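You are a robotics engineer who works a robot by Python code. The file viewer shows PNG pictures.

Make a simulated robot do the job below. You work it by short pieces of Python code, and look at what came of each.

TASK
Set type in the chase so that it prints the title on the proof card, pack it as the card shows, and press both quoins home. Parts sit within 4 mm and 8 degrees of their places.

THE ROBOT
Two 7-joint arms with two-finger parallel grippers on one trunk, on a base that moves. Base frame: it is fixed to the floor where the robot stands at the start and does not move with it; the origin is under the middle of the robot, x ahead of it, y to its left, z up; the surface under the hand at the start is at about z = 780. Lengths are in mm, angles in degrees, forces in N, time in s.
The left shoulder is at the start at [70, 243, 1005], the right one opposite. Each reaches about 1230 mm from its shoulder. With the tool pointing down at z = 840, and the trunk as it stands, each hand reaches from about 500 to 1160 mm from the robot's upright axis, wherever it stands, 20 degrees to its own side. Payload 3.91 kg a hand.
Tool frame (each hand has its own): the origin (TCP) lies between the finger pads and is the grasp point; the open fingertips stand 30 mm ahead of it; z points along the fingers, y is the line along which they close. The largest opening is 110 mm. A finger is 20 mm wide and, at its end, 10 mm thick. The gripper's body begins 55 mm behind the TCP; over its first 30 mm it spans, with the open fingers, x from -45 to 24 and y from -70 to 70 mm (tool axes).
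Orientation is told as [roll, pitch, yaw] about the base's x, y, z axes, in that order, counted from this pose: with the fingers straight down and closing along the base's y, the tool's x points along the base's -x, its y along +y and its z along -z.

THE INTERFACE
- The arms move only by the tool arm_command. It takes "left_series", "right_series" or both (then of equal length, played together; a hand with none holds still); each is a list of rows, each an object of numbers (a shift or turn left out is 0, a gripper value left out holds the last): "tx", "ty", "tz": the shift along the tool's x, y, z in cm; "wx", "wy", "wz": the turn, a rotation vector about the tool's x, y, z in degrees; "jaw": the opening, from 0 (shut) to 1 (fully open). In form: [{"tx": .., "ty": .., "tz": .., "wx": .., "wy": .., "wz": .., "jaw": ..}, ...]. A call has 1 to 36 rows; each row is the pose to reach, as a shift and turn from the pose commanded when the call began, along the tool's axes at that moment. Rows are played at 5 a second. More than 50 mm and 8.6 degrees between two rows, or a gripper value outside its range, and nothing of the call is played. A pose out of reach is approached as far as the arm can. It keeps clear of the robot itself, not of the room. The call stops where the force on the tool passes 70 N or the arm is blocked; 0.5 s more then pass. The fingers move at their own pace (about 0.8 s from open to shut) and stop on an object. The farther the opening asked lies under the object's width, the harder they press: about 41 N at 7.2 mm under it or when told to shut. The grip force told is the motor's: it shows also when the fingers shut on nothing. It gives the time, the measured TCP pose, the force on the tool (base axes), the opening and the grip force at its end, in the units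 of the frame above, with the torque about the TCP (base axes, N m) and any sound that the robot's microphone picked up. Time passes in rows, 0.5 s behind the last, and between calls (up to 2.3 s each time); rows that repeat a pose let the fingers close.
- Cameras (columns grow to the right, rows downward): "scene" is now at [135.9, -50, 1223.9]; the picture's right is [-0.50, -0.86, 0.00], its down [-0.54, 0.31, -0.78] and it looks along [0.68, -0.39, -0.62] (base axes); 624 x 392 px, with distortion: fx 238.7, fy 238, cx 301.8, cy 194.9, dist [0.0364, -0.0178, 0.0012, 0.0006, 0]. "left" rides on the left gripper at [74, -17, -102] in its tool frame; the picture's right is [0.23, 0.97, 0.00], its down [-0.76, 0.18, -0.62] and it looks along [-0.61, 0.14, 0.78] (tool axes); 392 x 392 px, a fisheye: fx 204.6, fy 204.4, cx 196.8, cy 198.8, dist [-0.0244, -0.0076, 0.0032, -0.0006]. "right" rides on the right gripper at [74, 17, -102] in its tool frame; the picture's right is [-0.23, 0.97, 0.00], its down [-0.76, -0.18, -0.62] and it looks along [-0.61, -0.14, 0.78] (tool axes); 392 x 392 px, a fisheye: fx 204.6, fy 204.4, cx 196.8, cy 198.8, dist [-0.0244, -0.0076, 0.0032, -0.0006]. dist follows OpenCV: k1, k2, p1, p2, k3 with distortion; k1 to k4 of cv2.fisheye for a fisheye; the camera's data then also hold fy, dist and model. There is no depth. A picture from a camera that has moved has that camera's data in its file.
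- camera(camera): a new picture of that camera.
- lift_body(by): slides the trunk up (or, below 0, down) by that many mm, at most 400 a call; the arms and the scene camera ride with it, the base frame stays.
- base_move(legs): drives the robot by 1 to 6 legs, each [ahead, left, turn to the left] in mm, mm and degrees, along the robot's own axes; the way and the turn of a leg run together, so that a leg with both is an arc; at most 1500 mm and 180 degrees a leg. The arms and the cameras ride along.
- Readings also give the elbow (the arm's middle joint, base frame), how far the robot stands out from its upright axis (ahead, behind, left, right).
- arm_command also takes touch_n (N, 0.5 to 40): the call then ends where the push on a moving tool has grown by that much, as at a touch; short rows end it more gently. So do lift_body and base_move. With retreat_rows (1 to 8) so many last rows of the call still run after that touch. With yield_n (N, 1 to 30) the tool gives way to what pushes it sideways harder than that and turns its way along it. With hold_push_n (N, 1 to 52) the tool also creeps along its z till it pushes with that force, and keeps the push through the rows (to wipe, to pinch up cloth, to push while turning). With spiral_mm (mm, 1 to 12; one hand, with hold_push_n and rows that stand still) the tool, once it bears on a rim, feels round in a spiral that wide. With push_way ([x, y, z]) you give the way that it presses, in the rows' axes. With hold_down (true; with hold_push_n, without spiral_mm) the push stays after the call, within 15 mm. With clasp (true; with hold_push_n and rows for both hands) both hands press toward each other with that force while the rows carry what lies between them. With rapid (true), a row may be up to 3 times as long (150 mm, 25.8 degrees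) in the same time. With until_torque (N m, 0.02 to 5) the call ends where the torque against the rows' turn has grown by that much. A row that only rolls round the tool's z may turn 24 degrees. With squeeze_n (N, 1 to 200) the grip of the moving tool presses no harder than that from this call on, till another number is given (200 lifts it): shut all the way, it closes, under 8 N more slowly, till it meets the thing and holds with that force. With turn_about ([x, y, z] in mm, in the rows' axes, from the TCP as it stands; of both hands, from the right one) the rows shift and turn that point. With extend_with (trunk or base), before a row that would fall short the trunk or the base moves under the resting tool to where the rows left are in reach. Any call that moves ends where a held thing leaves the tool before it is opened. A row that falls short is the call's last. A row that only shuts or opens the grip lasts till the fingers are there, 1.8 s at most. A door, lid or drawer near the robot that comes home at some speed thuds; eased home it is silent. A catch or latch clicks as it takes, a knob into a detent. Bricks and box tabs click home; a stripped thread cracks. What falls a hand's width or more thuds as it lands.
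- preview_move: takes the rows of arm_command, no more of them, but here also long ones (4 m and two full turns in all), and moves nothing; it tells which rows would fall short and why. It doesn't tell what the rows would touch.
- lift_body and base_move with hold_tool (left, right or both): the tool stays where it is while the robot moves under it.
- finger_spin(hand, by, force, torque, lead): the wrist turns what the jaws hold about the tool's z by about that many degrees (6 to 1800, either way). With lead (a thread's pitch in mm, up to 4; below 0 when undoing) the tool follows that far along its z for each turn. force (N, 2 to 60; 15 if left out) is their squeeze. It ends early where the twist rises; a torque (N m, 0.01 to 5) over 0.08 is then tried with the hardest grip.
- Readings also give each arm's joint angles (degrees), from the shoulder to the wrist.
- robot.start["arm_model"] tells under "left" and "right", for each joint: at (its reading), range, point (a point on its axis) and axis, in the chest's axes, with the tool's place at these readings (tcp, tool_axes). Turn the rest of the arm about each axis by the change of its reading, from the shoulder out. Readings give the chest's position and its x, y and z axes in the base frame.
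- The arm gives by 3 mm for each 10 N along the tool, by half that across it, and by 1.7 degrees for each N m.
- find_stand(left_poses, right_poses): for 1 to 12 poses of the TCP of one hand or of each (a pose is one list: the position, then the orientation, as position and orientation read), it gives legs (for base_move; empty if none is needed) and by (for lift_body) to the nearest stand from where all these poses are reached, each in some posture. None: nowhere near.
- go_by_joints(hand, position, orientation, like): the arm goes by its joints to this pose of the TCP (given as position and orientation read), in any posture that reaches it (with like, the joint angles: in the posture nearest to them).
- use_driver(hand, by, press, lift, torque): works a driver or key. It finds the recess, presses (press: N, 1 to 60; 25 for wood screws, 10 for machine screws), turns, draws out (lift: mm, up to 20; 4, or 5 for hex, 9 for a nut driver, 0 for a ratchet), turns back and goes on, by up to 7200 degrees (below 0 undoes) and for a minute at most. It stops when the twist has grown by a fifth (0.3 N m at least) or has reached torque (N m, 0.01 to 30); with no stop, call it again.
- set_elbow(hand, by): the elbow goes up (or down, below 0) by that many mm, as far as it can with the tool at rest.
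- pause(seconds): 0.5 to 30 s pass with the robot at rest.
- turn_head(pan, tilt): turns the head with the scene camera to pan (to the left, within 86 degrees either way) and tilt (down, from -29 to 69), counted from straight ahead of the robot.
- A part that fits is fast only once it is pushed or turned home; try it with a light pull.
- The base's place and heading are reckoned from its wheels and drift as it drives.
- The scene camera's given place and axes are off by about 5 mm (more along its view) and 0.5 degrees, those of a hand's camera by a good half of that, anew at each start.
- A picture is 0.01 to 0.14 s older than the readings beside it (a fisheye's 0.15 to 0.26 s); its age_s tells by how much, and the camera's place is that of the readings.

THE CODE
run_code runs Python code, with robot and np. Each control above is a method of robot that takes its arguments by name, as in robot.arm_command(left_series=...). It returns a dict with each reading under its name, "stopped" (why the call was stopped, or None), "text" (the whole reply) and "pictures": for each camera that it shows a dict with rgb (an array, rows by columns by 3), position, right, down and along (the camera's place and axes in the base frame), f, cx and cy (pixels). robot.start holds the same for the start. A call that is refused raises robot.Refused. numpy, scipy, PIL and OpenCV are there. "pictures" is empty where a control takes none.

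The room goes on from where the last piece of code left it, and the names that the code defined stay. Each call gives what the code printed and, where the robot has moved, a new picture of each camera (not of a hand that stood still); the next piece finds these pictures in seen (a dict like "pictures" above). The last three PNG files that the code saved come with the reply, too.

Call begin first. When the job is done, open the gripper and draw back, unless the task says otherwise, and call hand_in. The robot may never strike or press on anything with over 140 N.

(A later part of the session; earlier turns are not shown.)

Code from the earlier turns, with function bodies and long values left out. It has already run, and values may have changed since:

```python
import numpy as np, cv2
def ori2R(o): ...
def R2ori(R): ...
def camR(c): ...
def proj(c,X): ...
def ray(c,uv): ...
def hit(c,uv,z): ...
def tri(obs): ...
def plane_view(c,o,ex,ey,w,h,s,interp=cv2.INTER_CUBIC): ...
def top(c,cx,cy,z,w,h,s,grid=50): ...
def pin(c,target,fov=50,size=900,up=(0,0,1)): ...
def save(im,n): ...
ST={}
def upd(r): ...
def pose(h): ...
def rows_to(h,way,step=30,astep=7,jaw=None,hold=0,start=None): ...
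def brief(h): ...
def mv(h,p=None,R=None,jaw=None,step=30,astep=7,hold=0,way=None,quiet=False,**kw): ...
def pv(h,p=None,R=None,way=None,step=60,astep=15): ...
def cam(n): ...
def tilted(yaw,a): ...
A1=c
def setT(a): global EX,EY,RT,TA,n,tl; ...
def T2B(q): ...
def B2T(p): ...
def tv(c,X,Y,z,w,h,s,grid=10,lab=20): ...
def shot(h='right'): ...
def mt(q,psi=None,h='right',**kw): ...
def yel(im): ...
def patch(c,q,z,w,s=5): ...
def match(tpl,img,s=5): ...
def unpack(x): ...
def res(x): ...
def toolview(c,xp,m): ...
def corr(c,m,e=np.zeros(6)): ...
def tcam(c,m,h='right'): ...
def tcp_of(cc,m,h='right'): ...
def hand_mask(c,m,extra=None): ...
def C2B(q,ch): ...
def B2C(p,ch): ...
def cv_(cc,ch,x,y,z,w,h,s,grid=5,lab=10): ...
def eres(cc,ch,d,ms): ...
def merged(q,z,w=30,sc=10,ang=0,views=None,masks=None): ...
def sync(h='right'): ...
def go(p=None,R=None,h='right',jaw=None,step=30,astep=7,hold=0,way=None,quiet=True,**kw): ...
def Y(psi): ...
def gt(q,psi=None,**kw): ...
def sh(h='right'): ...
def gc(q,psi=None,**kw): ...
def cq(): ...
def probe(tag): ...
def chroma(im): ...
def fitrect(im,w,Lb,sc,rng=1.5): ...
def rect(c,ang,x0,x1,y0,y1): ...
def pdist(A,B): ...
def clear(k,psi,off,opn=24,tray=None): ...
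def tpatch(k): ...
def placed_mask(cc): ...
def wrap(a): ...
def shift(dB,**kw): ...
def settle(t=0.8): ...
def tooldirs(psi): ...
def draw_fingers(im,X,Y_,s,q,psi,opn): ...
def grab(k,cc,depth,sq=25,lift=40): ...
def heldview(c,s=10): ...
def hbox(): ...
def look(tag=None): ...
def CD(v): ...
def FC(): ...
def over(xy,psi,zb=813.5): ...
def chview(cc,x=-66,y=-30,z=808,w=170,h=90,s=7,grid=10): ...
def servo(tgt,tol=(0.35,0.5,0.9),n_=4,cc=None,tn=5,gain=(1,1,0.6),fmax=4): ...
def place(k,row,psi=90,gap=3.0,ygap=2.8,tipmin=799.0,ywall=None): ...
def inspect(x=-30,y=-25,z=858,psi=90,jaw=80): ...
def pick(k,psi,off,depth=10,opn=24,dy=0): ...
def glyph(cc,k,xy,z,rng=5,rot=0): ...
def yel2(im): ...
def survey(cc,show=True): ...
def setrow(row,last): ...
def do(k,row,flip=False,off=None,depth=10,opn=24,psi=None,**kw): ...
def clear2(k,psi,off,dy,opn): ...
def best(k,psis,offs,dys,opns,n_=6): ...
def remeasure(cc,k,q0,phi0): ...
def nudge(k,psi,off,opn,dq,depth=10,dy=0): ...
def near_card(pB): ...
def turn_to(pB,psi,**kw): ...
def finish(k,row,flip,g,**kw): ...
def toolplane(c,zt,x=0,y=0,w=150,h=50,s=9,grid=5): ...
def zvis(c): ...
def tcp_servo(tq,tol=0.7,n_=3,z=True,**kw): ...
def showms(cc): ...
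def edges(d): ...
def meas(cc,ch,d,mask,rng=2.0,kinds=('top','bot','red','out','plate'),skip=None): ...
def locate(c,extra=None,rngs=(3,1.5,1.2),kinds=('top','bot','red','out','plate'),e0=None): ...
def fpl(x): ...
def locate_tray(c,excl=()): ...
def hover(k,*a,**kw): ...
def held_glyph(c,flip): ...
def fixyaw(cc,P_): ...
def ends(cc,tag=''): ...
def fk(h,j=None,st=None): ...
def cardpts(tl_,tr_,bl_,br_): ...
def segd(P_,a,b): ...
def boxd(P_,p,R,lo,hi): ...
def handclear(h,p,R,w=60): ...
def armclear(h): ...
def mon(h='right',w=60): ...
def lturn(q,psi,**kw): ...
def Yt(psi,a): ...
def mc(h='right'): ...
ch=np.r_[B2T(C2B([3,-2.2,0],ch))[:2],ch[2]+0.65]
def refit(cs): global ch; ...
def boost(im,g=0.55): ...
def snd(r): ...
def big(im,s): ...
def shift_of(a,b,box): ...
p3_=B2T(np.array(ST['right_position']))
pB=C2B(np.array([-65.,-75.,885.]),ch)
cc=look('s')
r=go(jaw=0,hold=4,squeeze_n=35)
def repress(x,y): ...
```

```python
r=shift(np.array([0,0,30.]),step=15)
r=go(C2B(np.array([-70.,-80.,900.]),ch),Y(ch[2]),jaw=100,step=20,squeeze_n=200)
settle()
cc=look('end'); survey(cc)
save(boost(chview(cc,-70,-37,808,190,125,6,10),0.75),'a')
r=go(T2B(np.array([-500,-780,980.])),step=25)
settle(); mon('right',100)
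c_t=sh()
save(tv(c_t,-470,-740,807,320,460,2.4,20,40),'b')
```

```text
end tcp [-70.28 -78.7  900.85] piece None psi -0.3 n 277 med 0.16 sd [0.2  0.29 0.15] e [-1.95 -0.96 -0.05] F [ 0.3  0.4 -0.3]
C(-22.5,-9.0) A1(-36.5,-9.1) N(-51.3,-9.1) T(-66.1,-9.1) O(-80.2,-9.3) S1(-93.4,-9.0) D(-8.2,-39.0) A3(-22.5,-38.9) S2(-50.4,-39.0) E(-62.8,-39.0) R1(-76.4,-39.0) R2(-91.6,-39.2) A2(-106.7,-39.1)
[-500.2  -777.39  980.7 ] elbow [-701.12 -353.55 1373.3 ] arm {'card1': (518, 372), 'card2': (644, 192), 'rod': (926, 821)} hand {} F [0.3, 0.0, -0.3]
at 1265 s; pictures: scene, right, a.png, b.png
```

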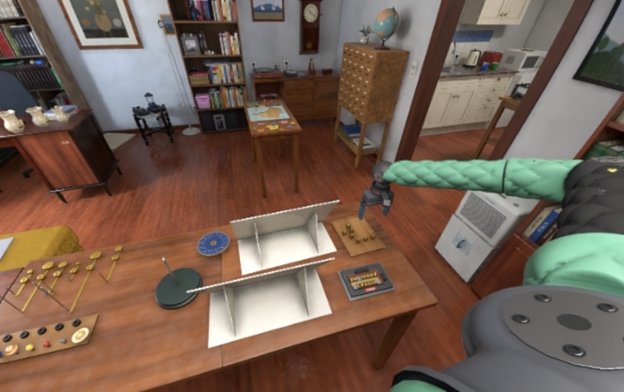

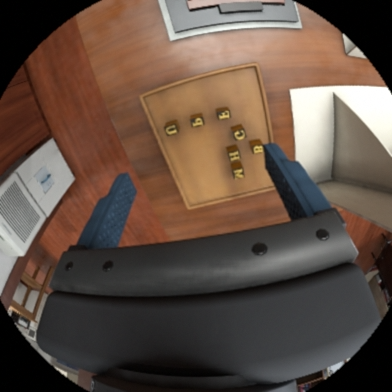

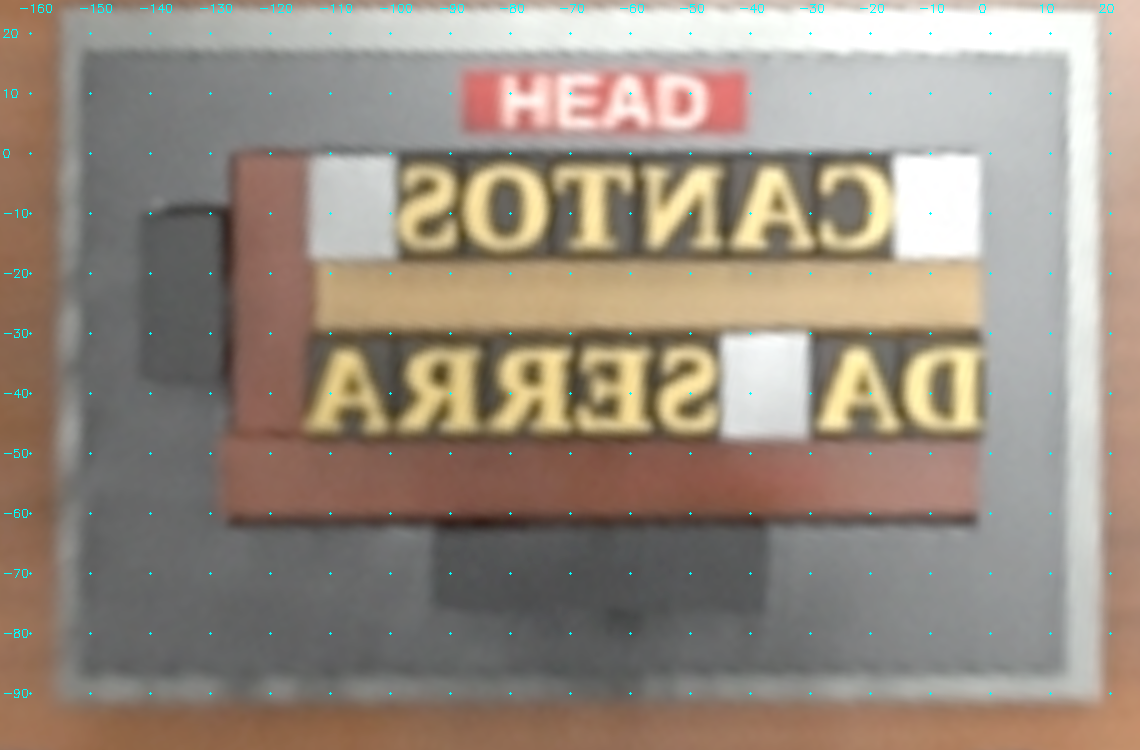

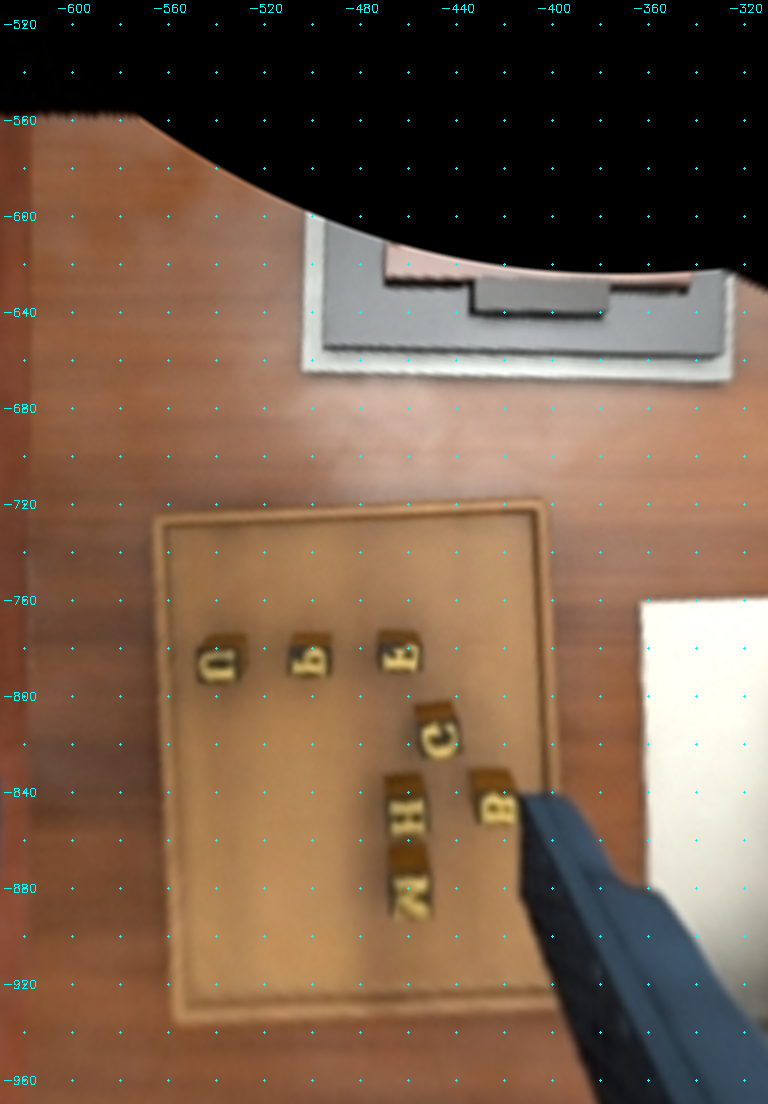

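```python
r=go(T2B(np.array([-540,-640,1090.])),step=25)
settle(); mon('right',100)
print(r['stopped'],r['right_grip_width'],r['left_grip_width'],r['left_position'],r['right_position'],snd(r))
sc=robot.camera(camera='scene')['pictures']['scene']
save(big(sc['rgb'][170:392,0:470],2.8),'a')
```

```text
[-536.79 -637.7  1093.6 ] elbow [-747.68 -211.29 1470.9 ] arm {'card1': (565, 395), 'card2': (755, 339), 'rod': (925, 896)} hand {} F [0.0, 0.4, -0.2]
None 100.2 80.4 [642.3, 478.0, 1301.3] [481.3, -680.2, 1093.9] []
at 1269 s; pictures: scene, right, a.png
```

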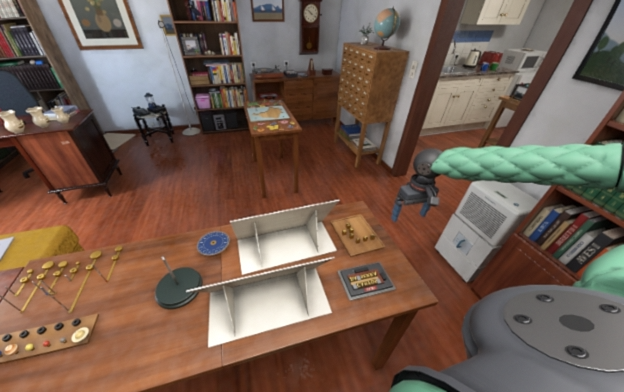

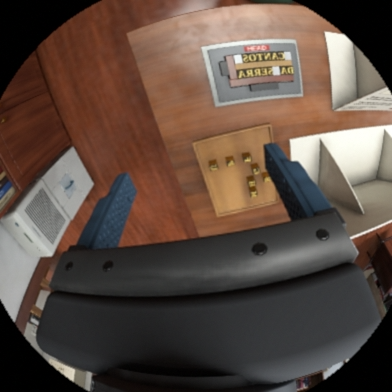

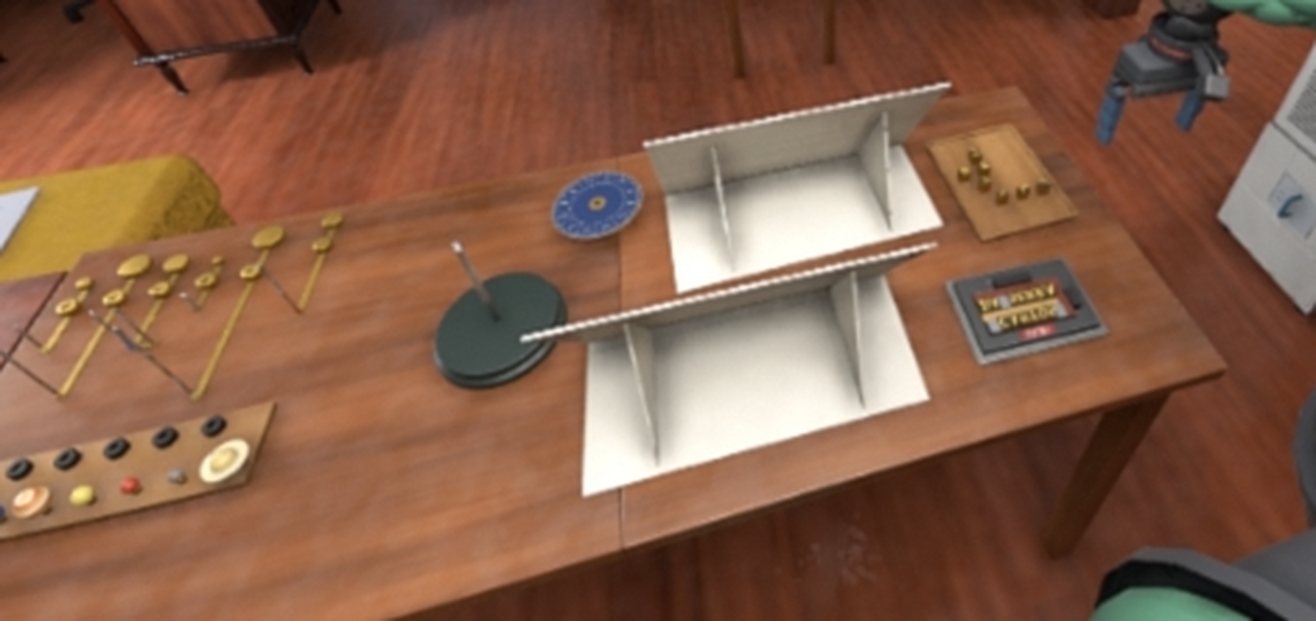

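Request:
hand_in()

```text
Handed in.
```

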